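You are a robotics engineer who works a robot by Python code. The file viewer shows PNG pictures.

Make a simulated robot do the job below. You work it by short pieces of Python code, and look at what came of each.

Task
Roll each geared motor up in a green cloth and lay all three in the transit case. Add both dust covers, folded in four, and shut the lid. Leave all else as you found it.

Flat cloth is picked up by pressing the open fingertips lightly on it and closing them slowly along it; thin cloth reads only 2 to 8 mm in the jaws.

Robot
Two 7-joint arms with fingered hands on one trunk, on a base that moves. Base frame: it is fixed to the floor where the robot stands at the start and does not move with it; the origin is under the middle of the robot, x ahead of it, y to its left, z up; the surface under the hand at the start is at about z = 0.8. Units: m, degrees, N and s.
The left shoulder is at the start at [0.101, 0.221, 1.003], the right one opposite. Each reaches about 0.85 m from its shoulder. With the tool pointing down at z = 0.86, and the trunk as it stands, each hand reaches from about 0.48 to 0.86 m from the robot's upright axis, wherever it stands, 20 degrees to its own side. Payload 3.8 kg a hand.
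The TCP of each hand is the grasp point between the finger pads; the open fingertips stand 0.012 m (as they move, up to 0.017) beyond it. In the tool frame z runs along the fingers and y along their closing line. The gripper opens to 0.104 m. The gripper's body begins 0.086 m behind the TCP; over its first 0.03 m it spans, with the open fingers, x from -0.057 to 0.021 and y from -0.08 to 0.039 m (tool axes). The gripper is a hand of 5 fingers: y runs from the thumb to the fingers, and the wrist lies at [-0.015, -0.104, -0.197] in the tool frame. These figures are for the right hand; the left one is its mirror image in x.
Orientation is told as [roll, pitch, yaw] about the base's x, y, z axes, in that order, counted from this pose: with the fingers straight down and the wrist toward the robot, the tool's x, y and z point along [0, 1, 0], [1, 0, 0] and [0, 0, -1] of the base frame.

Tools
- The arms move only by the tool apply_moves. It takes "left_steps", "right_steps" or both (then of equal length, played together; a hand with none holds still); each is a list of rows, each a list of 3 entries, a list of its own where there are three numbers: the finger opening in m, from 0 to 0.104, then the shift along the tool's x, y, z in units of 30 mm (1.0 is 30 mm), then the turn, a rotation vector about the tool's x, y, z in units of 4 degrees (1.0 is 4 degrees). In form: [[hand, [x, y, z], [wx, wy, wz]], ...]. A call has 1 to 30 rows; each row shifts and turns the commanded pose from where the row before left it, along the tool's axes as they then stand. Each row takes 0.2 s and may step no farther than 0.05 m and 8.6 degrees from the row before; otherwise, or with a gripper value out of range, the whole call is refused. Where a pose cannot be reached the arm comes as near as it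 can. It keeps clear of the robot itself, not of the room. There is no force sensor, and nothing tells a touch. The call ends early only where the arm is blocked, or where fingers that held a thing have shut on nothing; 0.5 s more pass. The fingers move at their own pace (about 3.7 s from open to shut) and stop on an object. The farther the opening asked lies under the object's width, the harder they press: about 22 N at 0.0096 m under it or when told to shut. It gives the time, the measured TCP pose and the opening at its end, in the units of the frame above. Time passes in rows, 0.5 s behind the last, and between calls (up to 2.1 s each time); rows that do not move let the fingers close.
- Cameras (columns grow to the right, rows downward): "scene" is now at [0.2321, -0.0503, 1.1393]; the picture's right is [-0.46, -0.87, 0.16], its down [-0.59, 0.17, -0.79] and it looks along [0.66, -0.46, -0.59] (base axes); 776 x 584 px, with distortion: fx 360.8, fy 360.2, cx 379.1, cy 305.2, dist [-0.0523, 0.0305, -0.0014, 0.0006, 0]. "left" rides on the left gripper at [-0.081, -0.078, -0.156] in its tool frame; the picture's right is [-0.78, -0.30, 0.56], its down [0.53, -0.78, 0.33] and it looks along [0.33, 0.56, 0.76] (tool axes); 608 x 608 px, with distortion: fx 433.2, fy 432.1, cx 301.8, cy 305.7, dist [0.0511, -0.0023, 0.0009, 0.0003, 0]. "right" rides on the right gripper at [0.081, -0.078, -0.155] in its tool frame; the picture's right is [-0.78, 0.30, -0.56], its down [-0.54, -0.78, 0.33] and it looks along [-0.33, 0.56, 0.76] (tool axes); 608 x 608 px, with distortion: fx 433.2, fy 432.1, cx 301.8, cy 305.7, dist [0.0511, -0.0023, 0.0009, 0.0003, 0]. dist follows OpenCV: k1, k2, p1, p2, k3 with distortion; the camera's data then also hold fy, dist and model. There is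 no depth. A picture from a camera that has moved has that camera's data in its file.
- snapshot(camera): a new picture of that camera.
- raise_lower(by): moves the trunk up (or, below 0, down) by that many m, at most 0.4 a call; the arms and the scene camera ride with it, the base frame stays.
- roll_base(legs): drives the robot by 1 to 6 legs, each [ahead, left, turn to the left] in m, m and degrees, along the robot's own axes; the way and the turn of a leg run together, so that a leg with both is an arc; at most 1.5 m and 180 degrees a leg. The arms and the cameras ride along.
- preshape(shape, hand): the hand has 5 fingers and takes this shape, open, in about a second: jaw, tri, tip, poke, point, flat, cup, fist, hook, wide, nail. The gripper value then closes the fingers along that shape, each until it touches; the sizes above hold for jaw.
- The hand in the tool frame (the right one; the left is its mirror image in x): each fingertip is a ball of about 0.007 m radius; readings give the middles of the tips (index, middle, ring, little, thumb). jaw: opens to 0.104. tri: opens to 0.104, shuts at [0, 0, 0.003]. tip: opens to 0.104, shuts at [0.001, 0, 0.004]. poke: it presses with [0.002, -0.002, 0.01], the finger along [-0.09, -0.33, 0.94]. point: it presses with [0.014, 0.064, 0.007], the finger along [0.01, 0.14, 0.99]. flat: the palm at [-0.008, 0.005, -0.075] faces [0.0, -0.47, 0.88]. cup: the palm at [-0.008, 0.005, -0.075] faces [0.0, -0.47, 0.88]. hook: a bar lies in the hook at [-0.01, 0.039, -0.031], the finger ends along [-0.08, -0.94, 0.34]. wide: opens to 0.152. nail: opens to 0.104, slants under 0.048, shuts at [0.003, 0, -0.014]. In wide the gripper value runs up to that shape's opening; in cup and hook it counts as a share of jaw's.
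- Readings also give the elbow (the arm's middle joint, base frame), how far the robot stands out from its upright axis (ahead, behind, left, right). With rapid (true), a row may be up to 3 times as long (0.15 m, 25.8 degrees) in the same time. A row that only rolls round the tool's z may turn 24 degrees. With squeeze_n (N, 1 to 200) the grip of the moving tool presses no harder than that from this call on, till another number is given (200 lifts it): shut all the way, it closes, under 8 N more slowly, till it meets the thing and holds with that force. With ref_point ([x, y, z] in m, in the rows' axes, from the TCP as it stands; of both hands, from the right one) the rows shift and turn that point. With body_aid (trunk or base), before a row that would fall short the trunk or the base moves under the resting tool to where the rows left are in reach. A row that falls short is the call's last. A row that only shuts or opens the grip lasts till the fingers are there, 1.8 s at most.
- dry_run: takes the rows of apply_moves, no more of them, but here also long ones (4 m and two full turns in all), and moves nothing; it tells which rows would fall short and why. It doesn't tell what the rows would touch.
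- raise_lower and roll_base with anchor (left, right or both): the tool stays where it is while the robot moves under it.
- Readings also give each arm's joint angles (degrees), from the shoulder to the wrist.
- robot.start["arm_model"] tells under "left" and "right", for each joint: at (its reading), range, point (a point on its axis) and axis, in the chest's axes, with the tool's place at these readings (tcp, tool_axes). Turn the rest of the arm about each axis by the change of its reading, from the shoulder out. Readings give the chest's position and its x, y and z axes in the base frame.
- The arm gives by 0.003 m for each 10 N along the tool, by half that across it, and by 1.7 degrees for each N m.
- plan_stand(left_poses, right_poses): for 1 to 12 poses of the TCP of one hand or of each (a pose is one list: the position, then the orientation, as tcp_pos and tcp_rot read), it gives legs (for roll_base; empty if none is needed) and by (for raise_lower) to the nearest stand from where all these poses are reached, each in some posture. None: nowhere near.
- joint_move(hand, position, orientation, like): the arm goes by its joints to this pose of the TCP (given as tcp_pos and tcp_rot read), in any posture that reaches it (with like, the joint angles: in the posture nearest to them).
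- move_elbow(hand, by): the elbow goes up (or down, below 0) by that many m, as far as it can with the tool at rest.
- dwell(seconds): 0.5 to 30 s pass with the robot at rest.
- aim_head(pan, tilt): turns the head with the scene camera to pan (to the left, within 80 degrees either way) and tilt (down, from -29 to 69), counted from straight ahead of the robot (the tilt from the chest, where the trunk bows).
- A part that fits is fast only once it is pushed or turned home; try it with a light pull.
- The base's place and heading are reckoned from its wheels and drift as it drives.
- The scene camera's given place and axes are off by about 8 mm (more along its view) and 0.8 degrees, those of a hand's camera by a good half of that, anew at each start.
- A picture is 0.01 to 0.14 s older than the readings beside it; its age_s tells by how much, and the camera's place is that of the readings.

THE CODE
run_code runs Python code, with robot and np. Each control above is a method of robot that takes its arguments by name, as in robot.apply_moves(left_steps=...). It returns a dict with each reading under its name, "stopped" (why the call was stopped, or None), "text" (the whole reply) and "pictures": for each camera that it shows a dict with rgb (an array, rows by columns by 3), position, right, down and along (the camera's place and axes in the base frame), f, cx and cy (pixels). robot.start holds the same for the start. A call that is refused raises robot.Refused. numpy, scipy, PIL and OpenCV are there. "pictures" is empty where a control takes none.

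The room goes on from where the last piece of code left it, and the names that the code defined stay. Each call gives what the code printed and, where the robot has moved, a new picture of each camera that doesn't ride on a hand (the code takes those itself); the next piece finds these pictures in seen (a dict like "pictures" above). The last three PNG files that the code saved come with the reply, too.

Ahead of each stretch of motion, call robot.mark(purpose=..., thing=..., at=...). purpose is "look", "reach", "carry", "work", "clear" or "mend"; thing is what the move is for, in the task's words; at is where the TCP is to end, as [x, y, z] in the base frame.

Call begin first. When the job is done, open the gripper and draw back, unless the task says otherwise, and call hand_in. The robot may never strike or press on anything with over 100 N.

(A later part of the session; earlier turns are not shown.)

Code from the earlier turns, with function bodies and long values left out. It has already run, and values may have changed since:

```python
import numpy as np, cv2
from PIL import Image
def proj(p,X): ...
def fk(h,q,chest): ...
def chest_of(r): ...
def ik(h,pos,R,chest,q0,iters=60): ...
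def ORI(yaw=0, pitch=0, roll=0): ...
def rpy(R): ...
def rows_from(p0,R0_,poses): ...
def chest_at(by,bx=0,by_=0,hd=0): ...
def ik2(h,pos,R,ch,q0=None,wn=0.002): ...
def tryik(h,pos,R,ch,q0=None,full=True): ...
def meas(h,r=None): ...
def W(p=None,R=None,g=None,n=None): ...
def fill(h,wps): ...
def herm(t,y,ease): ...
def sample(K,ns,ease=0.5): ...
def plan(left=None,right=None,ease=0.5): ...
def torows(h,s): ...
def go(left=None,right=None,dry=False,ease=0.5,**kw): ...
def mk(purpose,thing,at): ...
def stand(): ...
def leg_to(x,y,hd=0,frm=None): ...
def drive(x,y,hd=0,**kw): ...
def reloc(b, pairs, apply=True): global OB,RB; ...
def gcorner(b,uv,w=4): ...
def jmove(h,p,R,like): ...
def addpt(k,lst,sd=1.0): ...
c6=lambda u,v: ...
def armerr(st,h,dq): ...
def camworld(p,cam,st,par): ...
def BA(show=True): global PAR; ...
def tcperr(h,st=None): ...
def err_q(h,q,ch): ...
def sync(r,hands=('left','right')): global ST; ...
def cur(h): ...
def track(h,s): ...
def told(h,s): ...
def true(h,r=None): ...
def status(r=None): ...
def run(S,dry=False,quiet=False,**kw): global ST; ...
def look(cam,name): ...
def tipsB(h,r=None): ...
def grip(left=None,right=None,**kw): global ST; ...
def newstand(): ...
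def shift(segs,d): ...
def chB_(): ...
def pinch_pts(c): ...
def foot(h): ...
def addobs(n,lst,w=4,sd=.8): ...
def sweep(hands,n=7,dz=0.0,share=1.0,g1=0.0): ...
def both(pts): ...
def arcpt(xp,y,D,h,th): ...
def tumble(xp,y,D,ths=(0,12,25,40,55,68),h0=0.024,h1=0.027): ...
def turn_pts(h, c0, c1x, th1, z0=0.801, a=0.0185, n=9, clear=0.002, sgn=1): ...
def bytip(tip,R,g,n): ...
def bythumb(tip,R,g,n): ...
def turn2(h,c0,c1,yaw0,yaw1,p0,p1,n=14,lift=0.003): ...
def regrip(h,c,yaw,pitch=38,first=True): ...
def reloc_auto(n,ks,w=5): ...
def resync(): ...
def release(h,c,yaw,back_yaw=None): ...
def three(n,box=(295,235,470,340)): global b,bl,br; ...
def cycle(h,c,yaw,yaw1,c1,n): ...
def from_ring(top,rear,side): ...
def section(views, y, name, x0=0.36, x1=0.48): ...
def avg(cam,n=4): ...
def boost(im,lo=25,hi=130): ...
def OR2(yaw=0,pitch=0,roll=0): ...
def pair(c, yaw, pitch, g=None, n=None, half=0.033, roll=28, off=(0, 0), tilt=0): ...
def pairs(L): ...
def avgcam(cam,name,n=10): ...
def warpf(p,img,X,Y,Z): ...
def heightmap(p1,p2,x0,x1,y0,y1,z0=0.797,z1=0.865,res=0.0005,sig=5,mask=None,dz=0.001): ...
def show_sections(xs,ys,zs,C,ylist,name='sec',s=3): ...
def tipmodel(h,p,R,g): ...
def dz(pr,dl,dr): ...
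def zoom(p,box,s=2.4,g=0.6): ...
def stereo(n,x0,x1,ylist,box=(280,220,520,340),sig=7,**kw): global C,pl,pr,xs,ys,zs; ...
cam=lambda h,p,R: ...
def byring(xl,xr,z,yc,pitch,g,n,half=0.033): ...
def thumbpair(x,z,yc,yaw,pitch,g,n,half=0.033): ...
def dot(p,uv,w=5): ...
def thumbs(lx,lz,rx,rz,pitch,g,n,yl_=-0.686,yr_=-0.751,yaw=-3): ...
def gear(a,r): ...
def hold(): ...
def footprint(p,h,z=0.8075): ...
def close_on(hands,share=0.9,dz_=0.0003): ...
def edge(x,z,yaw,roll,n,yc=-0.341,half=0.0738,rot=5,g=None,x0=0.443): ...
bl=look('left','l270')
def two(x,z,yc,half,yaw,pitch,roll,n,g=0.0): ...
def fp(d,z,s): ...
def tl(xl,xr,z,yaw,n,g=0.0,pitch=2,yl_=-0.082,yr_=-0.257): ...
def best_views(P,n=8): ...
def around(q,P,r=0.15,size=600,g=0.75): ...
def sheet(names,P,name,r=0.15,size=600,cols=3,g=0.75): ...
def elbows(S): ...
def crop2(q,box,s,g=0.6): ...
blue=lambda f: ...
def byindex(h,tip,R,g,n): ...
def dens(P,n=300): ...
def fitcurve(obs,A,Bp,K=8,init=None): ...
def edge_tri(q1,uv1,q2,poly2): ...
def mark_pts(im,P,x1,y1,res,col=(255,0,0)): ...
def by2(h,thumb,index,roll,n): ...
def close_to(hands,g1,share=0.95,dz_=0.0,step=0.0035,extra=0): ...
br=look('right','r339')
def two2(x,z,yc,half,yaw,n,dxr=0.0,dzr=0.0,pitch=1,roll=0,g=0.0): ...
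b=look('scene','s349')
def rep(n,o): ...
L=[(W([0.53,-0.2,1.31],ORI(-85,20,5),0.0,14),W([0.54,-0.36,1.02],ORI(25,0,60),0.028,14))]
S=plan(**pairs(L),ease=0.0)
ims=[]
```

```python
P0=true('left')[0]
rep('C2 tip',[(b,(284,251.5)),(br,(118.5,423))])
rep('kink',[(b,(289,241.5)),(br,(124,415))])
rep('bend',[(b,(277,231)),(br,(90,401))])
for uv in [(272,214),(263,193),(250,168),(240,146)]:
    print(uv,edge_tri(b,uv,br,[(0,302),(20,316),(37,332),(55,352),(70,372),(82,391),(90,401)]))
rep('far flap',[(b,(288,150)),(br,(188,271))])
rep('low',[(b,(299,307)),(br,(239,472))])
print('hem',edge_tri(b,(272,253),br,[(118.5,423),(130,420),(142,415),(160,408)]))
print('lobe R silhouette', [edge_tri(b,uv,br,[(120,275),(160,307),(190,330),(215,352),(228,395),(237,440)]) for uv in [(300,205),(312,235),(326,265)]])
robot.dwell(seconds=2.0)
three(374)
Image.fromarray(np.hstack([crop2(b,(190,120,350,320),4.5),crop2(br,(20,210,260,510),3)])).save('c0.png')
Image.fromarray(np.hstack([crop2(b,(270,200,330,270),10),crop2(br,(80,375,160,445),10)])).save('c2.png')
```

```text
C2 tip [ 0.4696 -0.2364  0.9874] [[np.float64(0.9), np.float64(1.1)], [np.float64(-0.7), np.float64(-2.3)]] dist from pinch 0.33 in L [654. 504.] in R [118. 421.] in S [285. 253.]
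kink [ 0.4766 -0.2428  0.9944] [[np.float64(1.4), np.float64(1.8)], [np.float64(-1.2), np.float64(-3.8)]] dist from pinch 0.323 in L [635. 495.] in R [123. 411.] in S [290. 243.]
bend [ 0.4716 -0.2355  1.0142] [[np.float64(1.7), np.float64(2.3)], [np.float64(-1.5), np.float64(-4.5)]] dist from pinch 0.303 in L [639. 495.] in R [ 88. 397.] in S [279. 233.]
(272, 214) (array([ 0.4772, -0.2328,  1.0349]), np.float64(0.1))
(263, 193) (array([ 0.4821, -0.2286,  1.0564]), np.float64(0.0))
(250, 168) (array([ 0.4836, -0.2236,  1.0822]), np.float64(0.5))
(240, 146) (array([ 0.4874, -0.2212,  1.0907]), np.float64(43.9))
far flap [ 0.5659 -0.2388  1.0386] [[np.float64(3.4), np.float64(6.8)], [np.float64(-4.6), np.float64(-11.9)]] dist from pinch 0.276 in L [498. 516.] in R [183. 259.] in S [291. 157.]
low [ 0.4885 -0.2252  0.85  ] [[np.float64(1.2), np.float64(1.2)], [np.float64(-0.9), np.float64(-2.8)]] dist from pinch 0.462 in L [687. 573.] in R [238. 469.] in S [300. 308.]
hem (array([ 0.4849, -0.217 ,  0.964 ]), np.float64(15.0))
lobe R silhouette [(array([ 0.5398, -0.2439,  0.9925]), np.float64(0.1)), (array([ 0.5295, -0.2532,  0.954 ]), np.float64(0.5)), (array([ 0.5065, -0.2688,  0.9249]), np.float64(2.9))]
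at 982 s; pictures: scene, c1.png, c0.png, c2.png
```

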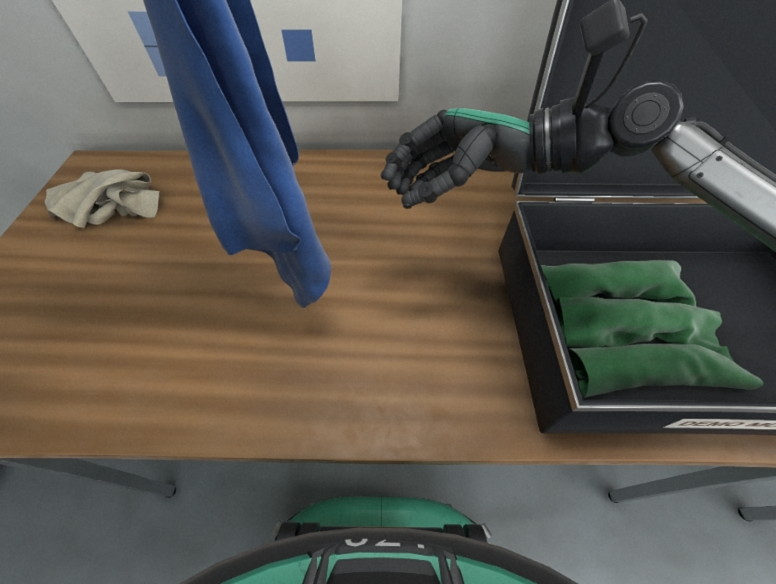

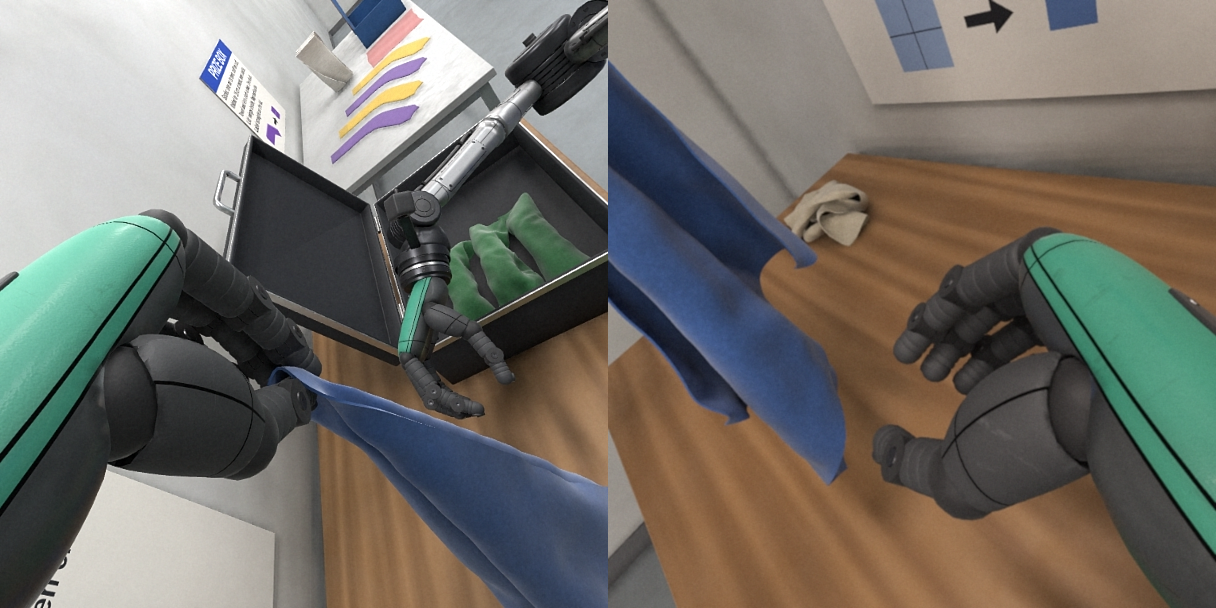

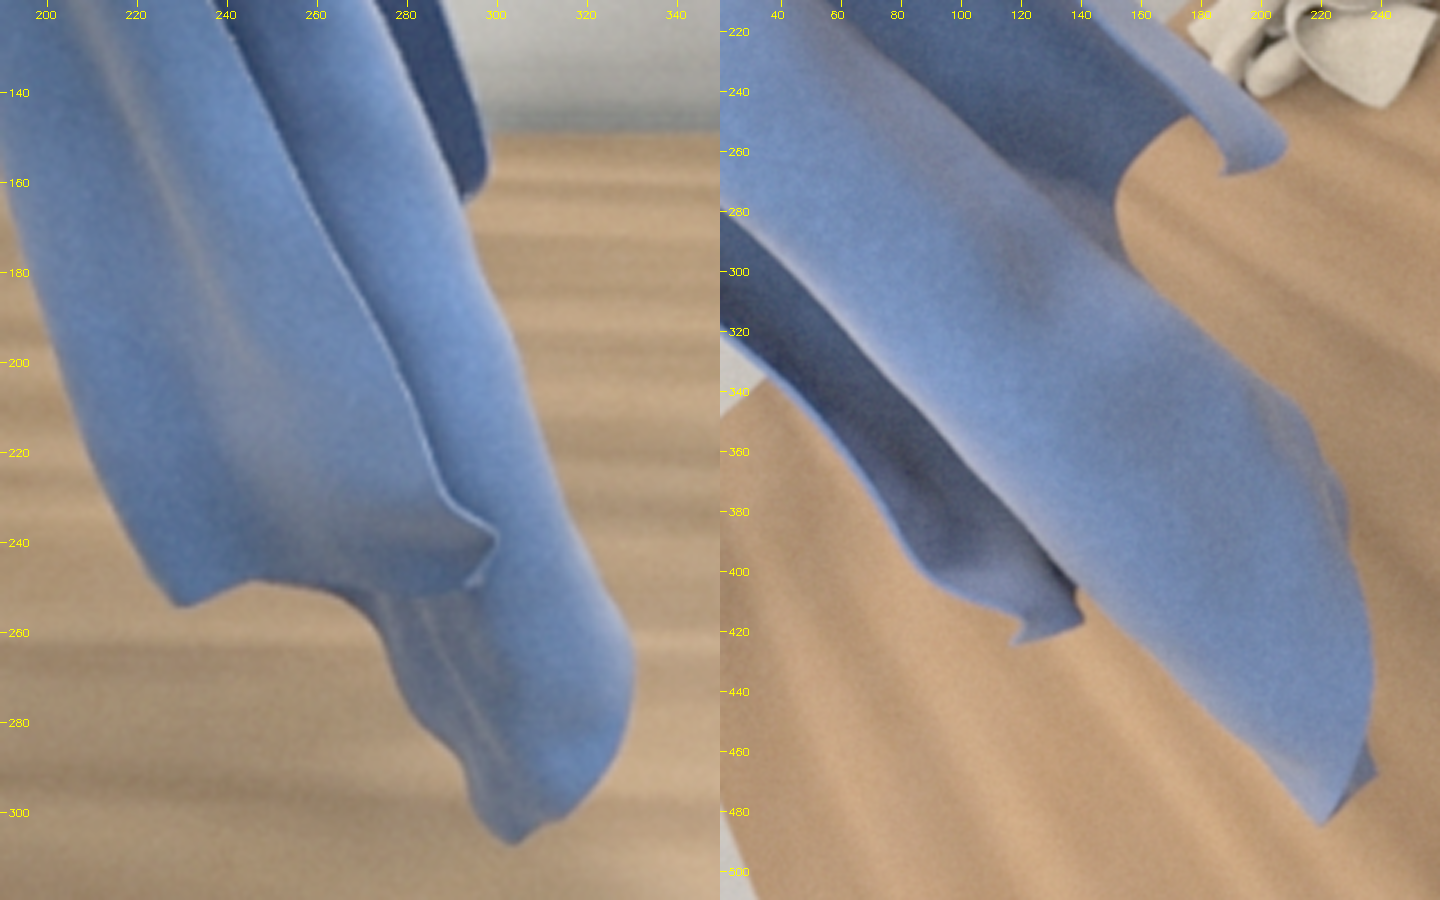

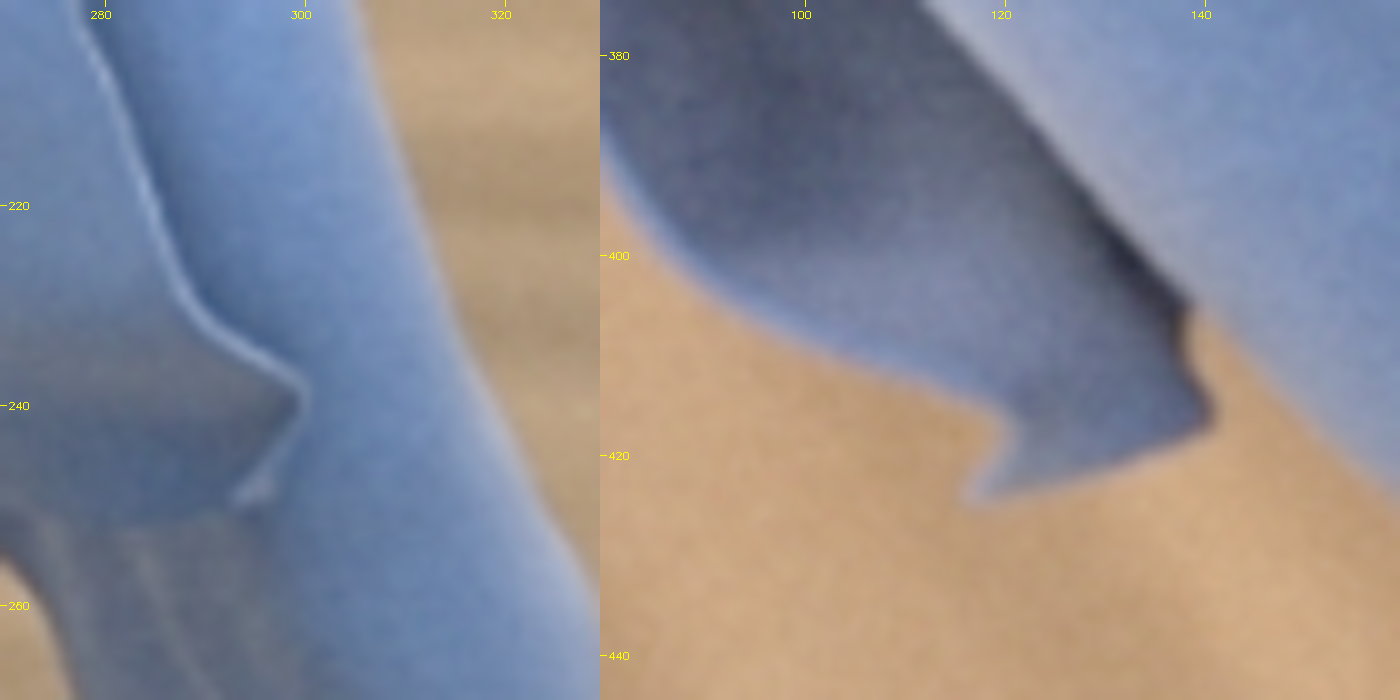

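```python
P0=true('left')[0]
rep('C2 tip',[(b,(294,249.5)),(br,(116,425))])
rep('kink',[(b,(300,239)),(br,(121,416))])
rep('bend',[(b,(289,230)),(br,(89,402))])
rep('hem',[(b,(278,253)),(br,(141,416))])
Rg=ORI(-10,0,65); Pg=np.array([0.474,-0.229,1.002])
pre=Pg-0.045*Rg[:,2]; print(pre)
mk('reach','blue dust cover',Pg)
S=plan(right=[W([0.485,-0.325,1.03],ORI(0,0,64),0.026,4),W(pre,Rg,0.025,5)]); elbows(S)
if run(S,dry=True): run(S)
three(375)
Image.fromarray(np.hstack([crop2(b,(230,170,390,320),5),crop2(br,(180,280,400,530),3)])).save('c0.png')
```

```text
C2 tip [ 0.4688 -0.2474  0.9939] [[np.float64(-0.3), np.float64(-0.4)], [np.float64(0.2), np.float64(0.7)]] dist from pinch 0.325 in L [642. 486.] in R [116. 426.] in S [294. 249.]
kink [ 0.4758 -0.2546  1.0018] [[np.float64(0.0), np.float64(0.1)], [np.float64(-0.0), np.float64(-0.1)]] dist from pinch 0.317 in L [623. 477.] in R [121. 416.] in S [300. 239.]
bend [ 0.4715 -0.2472  1.019 ] [[np.float64(0.1), np.float64(0.1)], [np.float64(-0.1), np.float64(-0.2)]] dist from pinch 0.3 in L [627. 476.] in R [ 89. 402.] in S [289. 230.]
hem [ 0.4797 -0.2256  0.9717] [[np.float64(1.8), np.float64(2.3)], [np.float64(-1.5), np.float64(-4.6)]] dist from pinch 0.343 in L [655. 530.] in R [140. 411.] in S [280. 255.]
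[ 0.46691796 -0.26916425  1.02101782]
right elbow zmin 0.96 end [ 0.27 -0.73  0.96] margin 1.0 j 3 qend [ 40.  40. -56. 143.  10. -62. 118.]
9 rows: every row is in reach
left B [ 0.5296 -0.2009  1.3095] lag [-0.3 -0.7 -0.7] ang 0.6 w 0.0017 q [  97   37  -27   83  112 -101  -25] elb [0.37 0.04 1.18]
right B [ 0.4672 -0.2699  1.0206] lag [ 0.2 -0.7 -0.5] ang 0.4 w 0.0261 q [ 39  40 -55 143  10 -60 117] elb [ 0.26 -0.73  0.96]
t 984.5 stopped None
at 986 s; pictures: scene, s375.png, c1.png, c0.png
```

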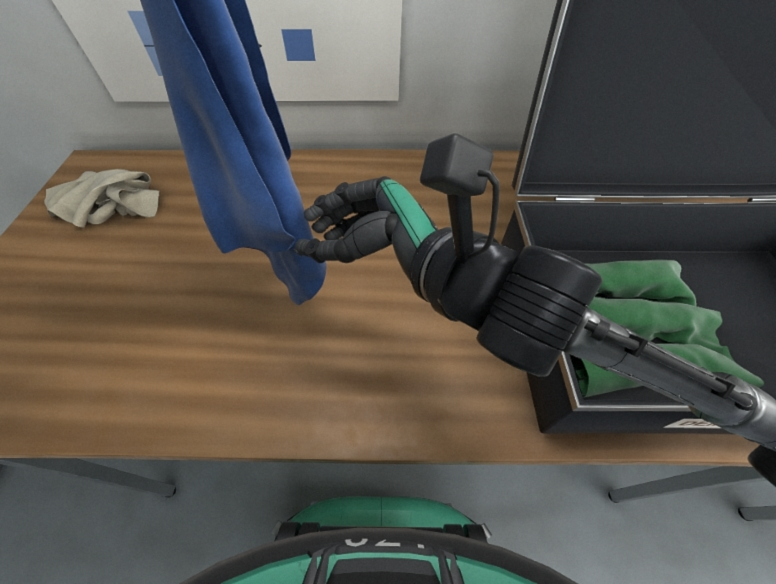

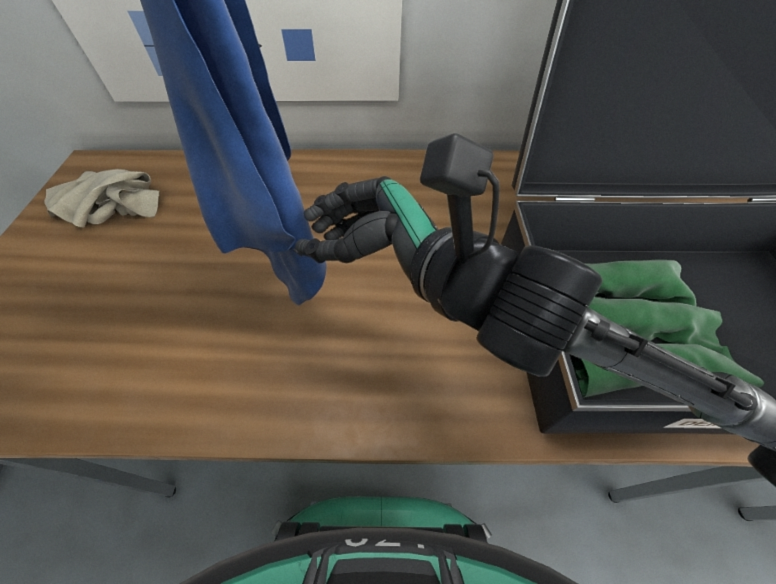

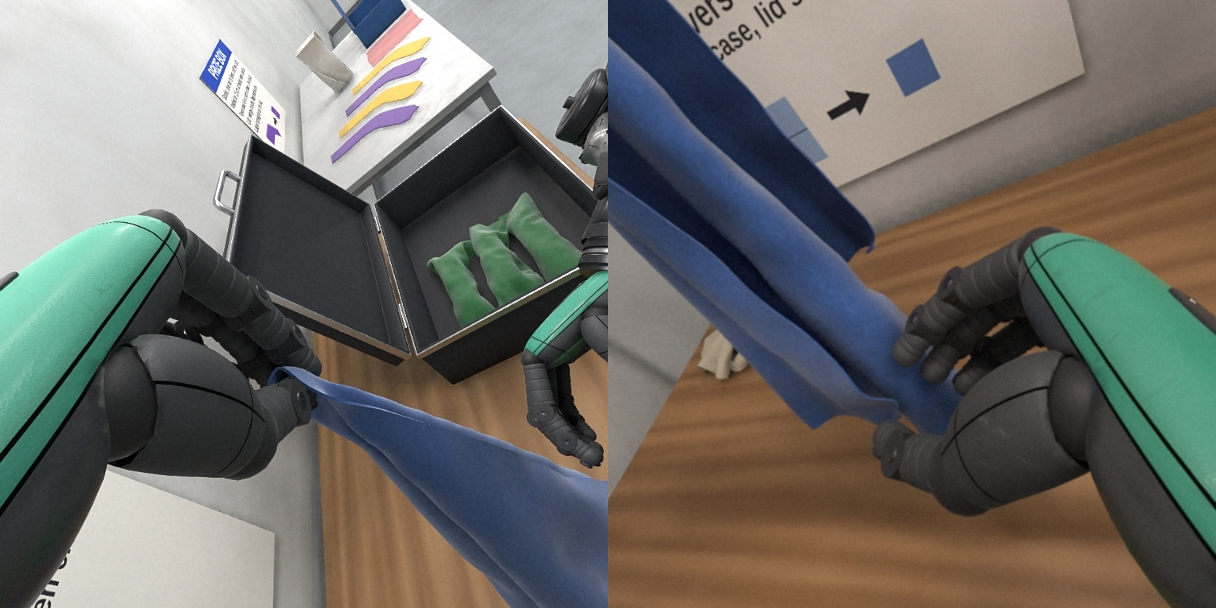

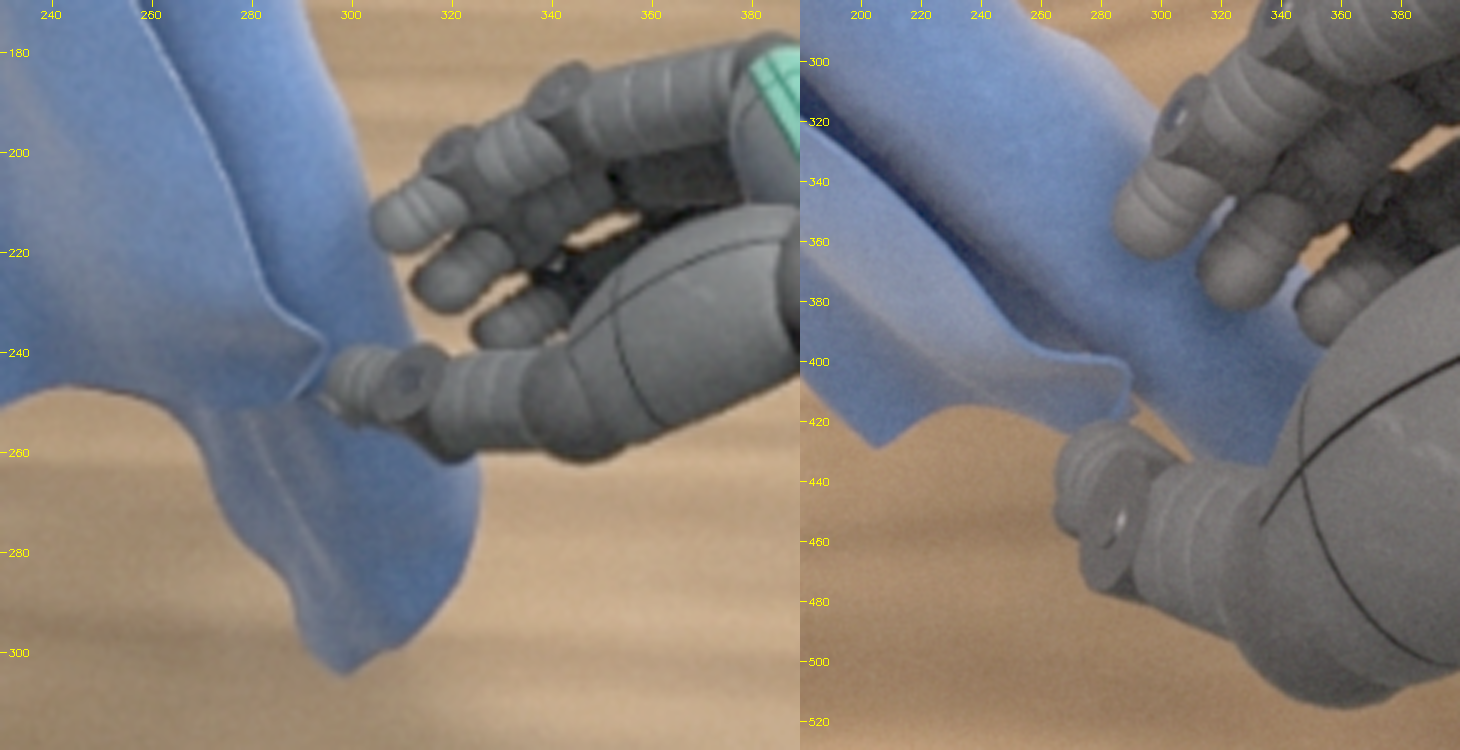

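```python
for n,X in (('kink a',[0.4766,-0.2428,0.9944]),('kink b',[0.4758,-0.2546,1.0018]),('tip a',[0.4696,-0.2364,0.9874]),('tip b',[0.4688,-0.2474,0.9939])):
    print(n,proj(b,X).round(1),proj(br,X).round(1))
rep('kink',[(b,(294,239)),(br,(289,402))])
print(tipsB('right').round(4))
print('tips now in S',proj(b,tipsB('right')).round(1))
Pg=np.array([0.473,-0.231,1.003])
T=tipmodel('right',Pg,Rg,0.025); print(T.round(4))
ims=[]
for q,box,s in ((b,(230,170,390,320),5),(br,(180,280,400,530),3)):
    qq=dict(q); im=crop2(q,box,s)
    for X,c in list(zip(T,[(255,0,0)]*4+[(0,255,0)]))+[(Pg,(255,255,0))]:
        u=proj(q,X); cv2.circle(im,(int((u[0]-box[0]+.5)*s),int((u[1]-box[1]+.5)*s)),8,c,2)
    ims.append(im)
Image.fromarray(np.hstack(ims)).save('c0.png')
```

```text
kink a [290.3 243. ] [282.2 409.6]
kink b [299.9 238.7] [294.6 400.9]
tip a [284.7 252.3] [276.3 430. ]
tip b [293.6 248.7] [287.9 423.3]
kink [ 0.4798 -0.247   0.9964] [[np.float64(0.3), np.float64(0.5)], [np.float64(-0.8), np.float64(-0.9)]] dist from pinch 0.321 in L [626. 490.] in R [288. 401.] in S [294. 239.]
[[ 0.4871 -0.2669  1.0241]
 [ 0.4862 -0.2746  1.0099]
 [ 0.4854 -0.2855  0.9955]
 [ 0.4839 -0.3016  0.9878]
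 [ 0.447  -0.2638  1.0189]]
tips now in S [[309.5 215.1]
 [319.  226.1]
 [330.8 236.5]
 [346.2 242.6]
 [302.  247.9]]
[[ 0.4933 -0.2283  1.0067]
 [ 0.492  -0.2354  0.9913]
 [ 0.4901 -0.246   0.9776]
 [ 0.4891 -0.2633  0.9691]
 [ 0.4535 -0.2248  1.0017]]
at 986 s; pictures: c0.png
```

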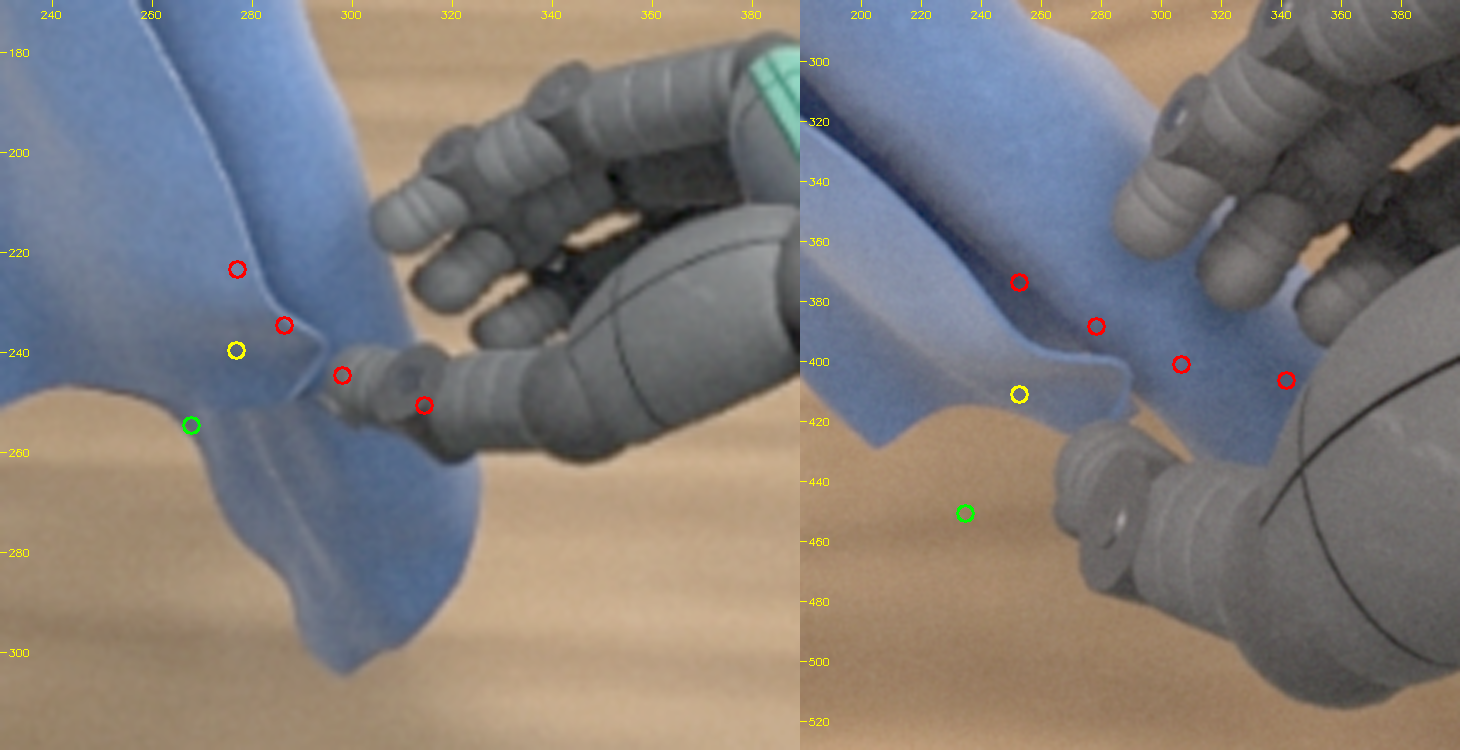

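```python
Pg=np.array([0.473,-0.226,1.001])
go(right=[W(Pg,Rg,0.022,5)])
three(376)
Image.fromarray(np.hstack([crop2(b,(210,170,370,320),5),crop2(br,(180,280,400,530),3)])).save('c0.png')
```

```text
left B [ 0.5297 -0.2011  1.3094] lag [-0.2 -0.9 -0.8] ang 0.6 w 0.0017 q [  97   36  -27   83  112 -101  -25] elb [0.37 0.04 1.18]
right B [ 0.4738 -0.2267  1.    ] lag [ 0.8 -0.8 -1.1] ang 0.5 w 0.0224 q [ 39  30 -61 136   3 -62 117] elb [ 0.28 -0.69  0.93]
t 987.5 stopped None
at 988 s; pictures: scene, s376.png, c1.png, c0.png
```

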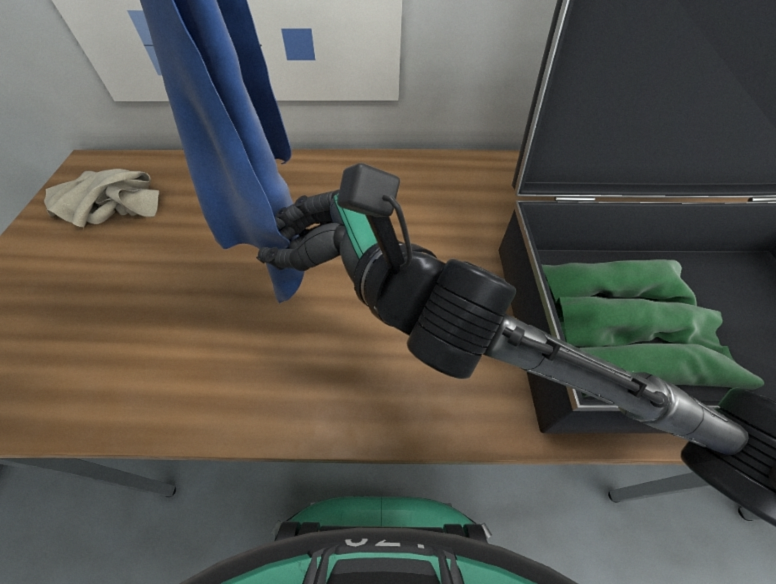

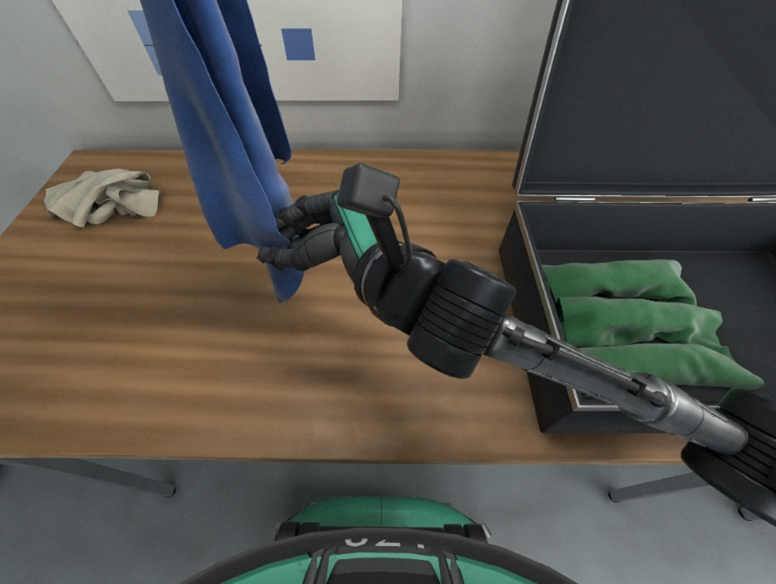

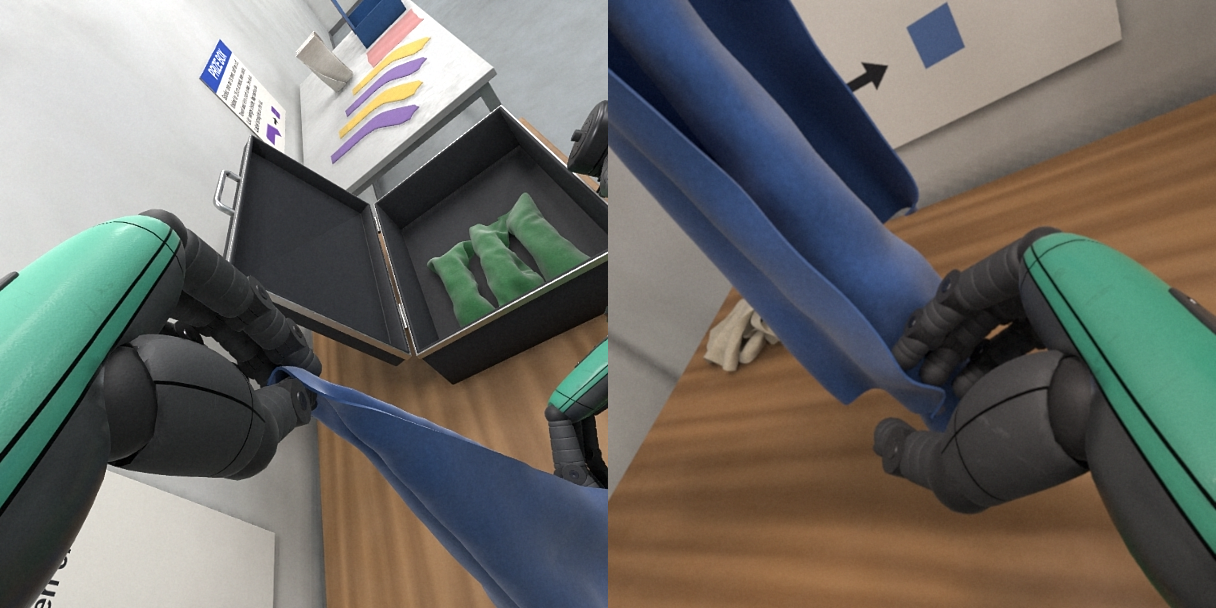

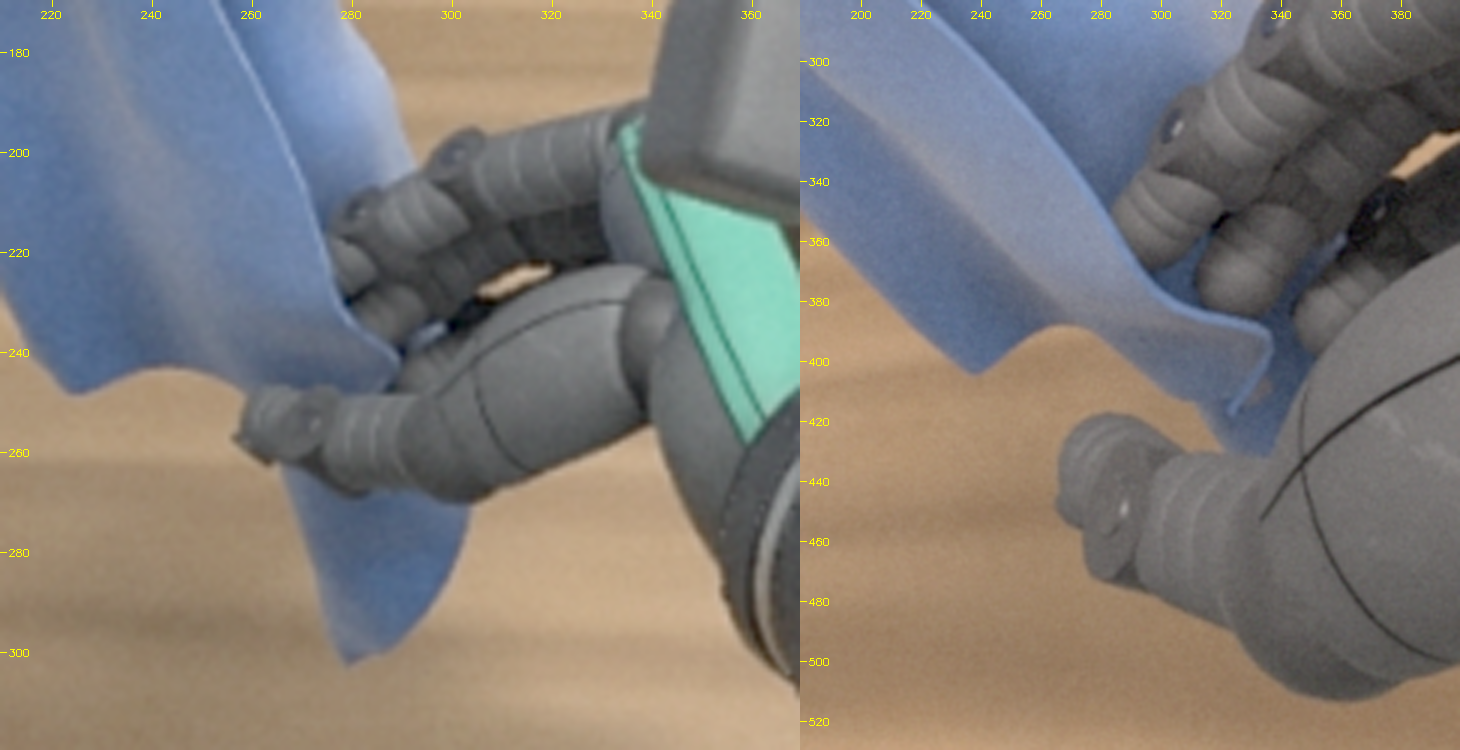

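```python
Pg2=Pg+np.array([0.003,0.003,0.002])
S={'right':[(Pg+(Pg2-Pg)*min(1,(i+1)/3),Rg,g) for i,g in enumerate([0.017,0.012,0.007,0.002,0.0,0.0])]}
run(S)
three(377)
Image.fromarray(np.hstack([crop2(b,(210,170,370,320),5),crop2(br,(180,280,400,530),3)])).save('c0.png')
print(np.linalg.norm(true('left')[0]-true('right')[0]))
```

```text
left B [ 0.5296 -0.2011  1.3095] lag [-0.3 -0.9 -0.7] ang 0.6 w 0.0017 q [  97   36  -27   83  112 -101  -25] elb [0.37 0.04 1.18]
right B [ 0.476  -0.2237  1.0024] lag [ 0.  -1.  -0.7] ang 0.5 w 0.0043 q [ 40  30 -61 136   3 -62 116] elb [ 0.28 -0.68  0.93]
t 990.3 stopped None
0.312611251278823
at 992 s; pictures: scene, s377.png, c1.png, c0.png
```

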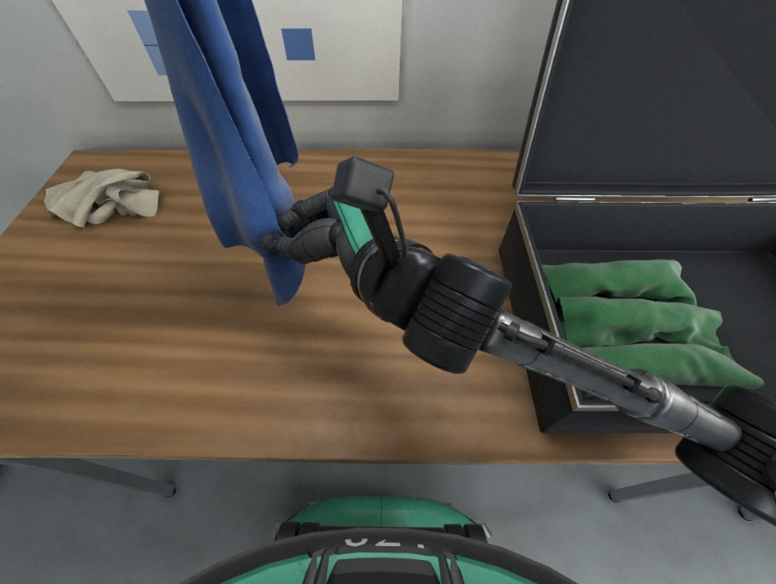

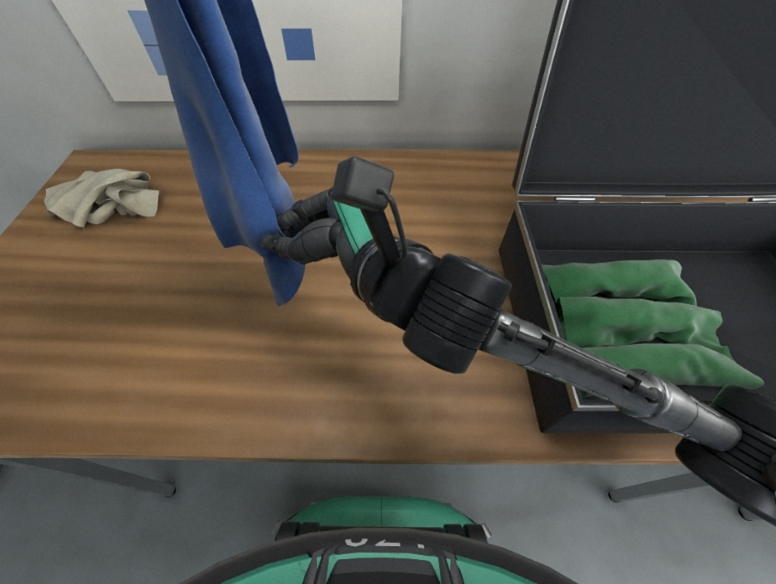

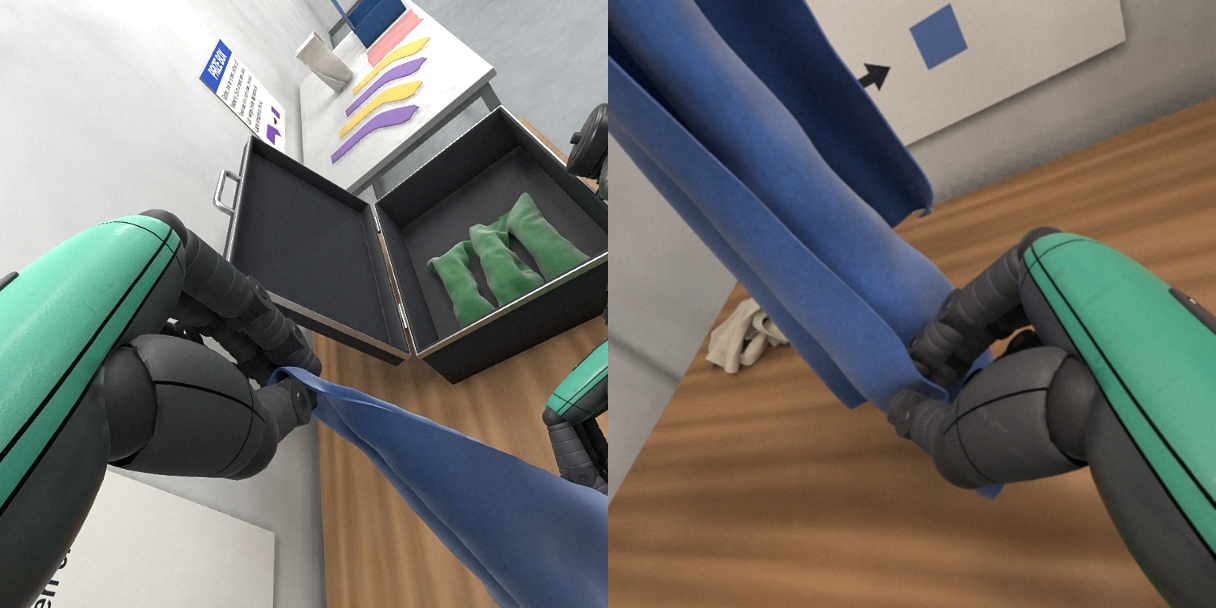

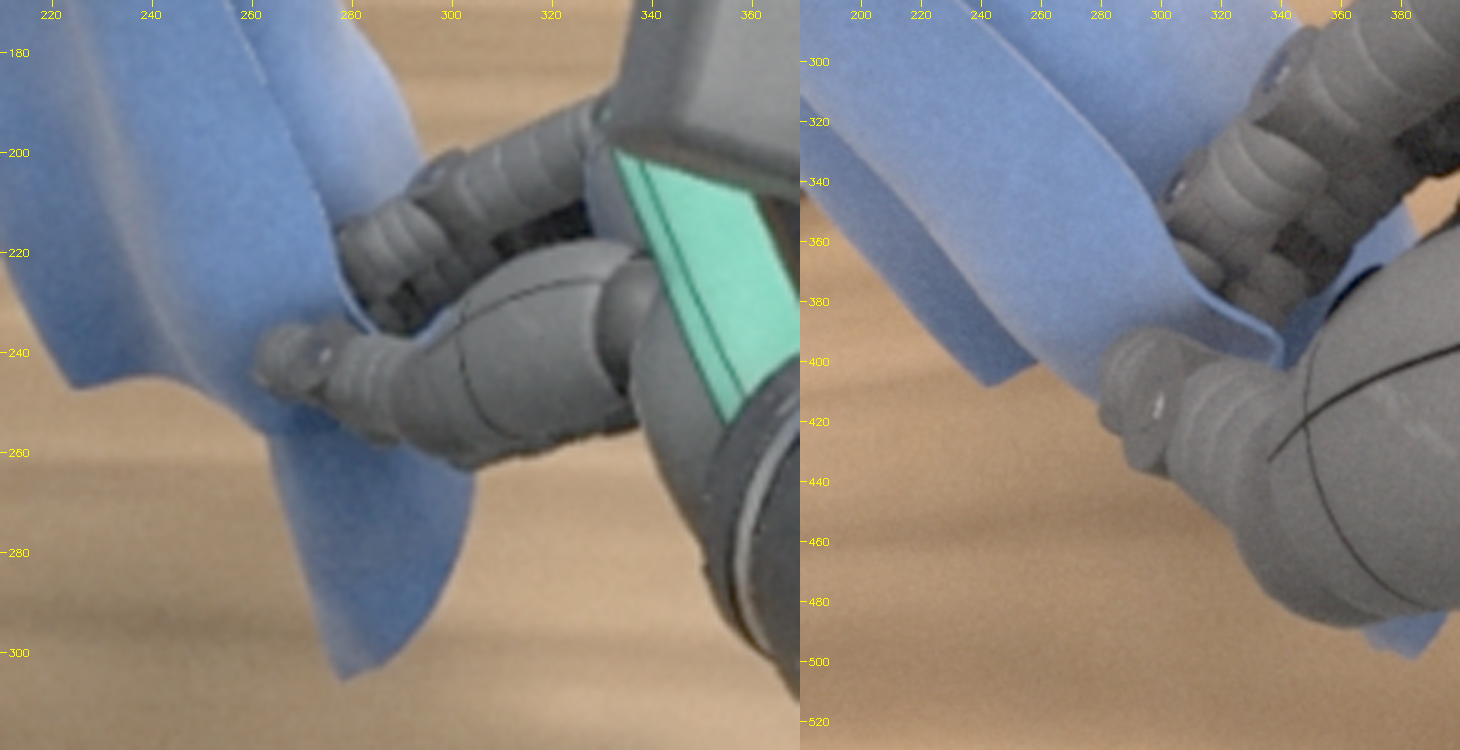

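```python
yc=-0.26
mk('work','blue dust cover',[0.51,yc-0.152,1.135])
L=[(W([0.525,-0.16,1.27],ORI(-58,13,3),0.0,6),W([0.495,-0.285,1.06],ORI(-2,0,46),0.0,6)),
   (W([0.515,-0.122,1.195],ORI(-28,6,1),0.0,6),W([0.507,-0.365,1.115],ORI(4,0,22),0.0,6)),
   two2(0.51,1.135,yc,0.152,5,6,pitch=0)]
S=plan(**pairs(L),ease=0.3); elbows(S)
print([round(float(np.linalg.norm(a[0]-c[0])),3) for a,c in zip(S['left'],S['right'])])
if run(S,dry=True): run(S)
three(378)
Image.fromarray(b['rgb']).save('c0.png')
```

```text
left elbow zmin 1.16 end [0.25 0.15 1.16] margin 16.0 j 5 qend [ 90.  70. -47. 126.  81. -96.  46.]
right elbow zmin 0.95 end [ 0.37 -0.72  1.18] margin 7.0 j 3 qend [  99.   38.  -58.  121.   71. -107.   68.]
[0.305, 0.293, 0.279, 0.266, 0.254, 0.246, 0.24, 0.237, 0.237, 0.241, 0.248, 0.256, 0.264, 0.273, 0.283, 0.292, 0.299, 0.304]
18 rows: every row is in reach
left B [ 0.5097 -0.1094  1.1346] lag [-0.4 -1.2 -0.6] ang 0.4 w 0.0013 q [  83   67  -38  126   79 -100   46] elb [0.26 0.14 1.14]
right B [ 0.5104 -0.4127  1.1357] lag [ 0.4 -0.8  0.6] ang 0.4 w 0.0036 q [  98   38  -58  121   70 -108   67] elb [ 0.37 -0.72  1.17]
t 995.9 stopped None
at 997 s; pictures: scene, s378.png, c1.png, c0.png
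```

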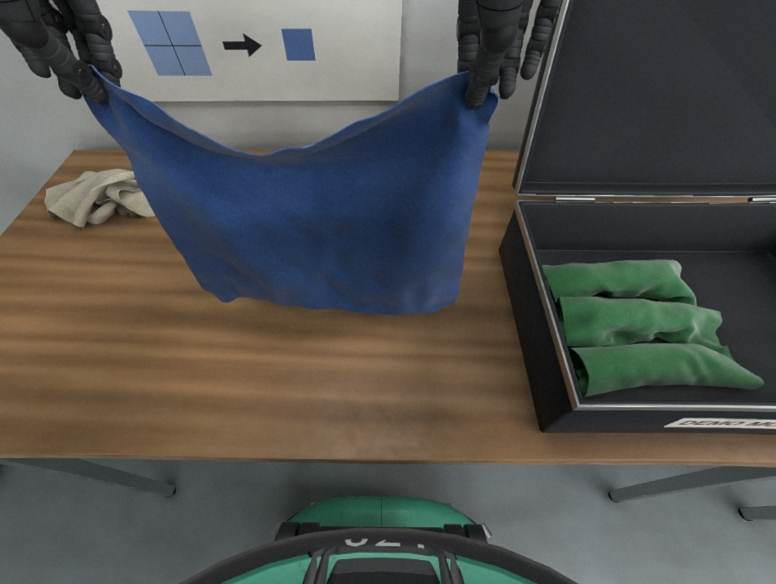

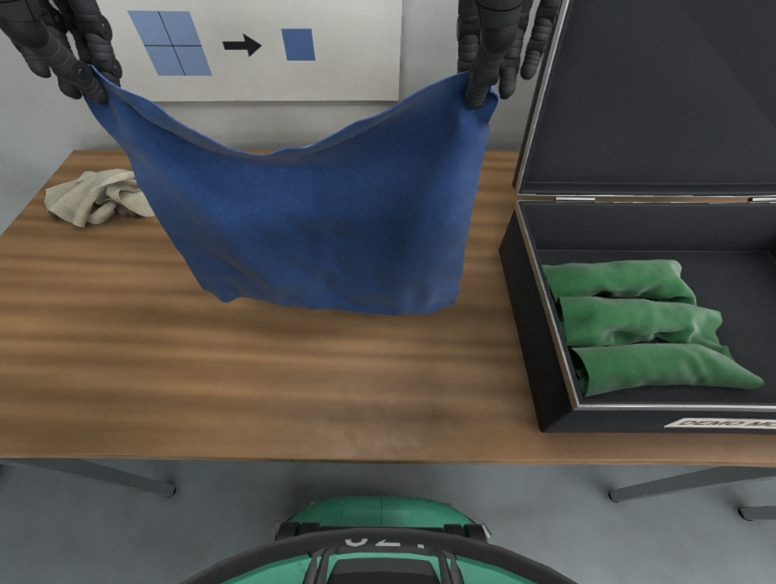

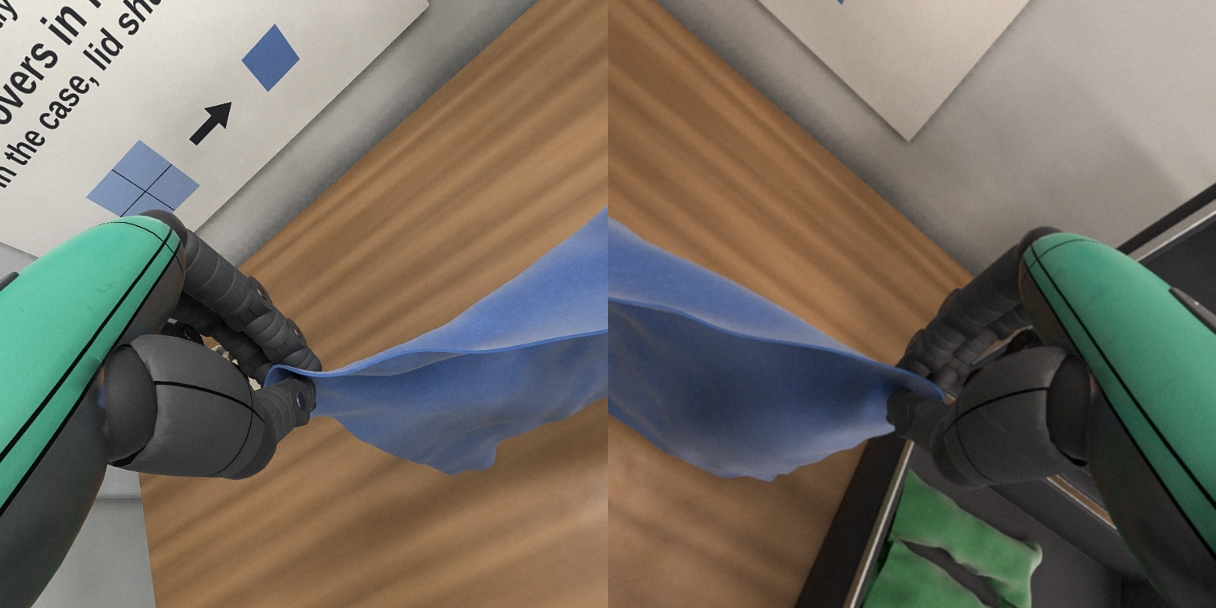

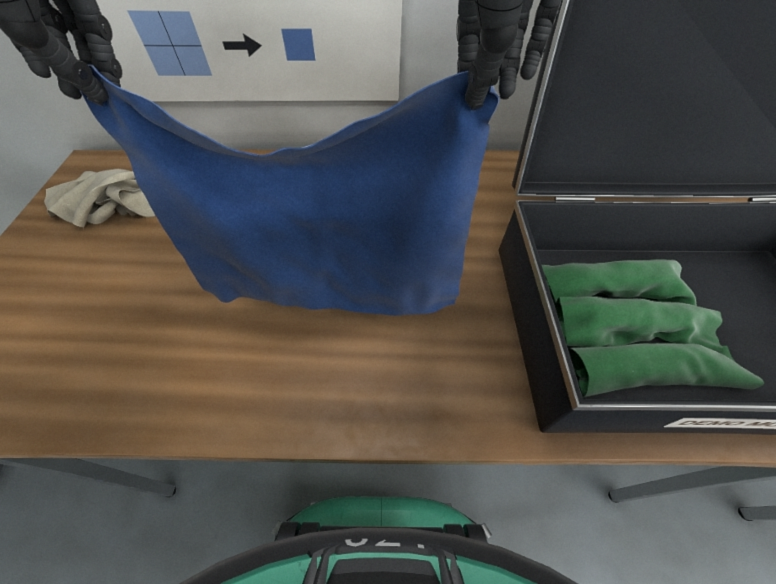

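```python
Image.fromarray(crop2(b,(70,40,520,330),3)).save('c0.png')
Image.fromarray(np.hstack([crop2(bl,(250,190,608,500),2),crop2(br,(0,190,358,500),2)])).save('c1.png')
```

```text
at 997 s; pictures: c0.png, c1.png
```

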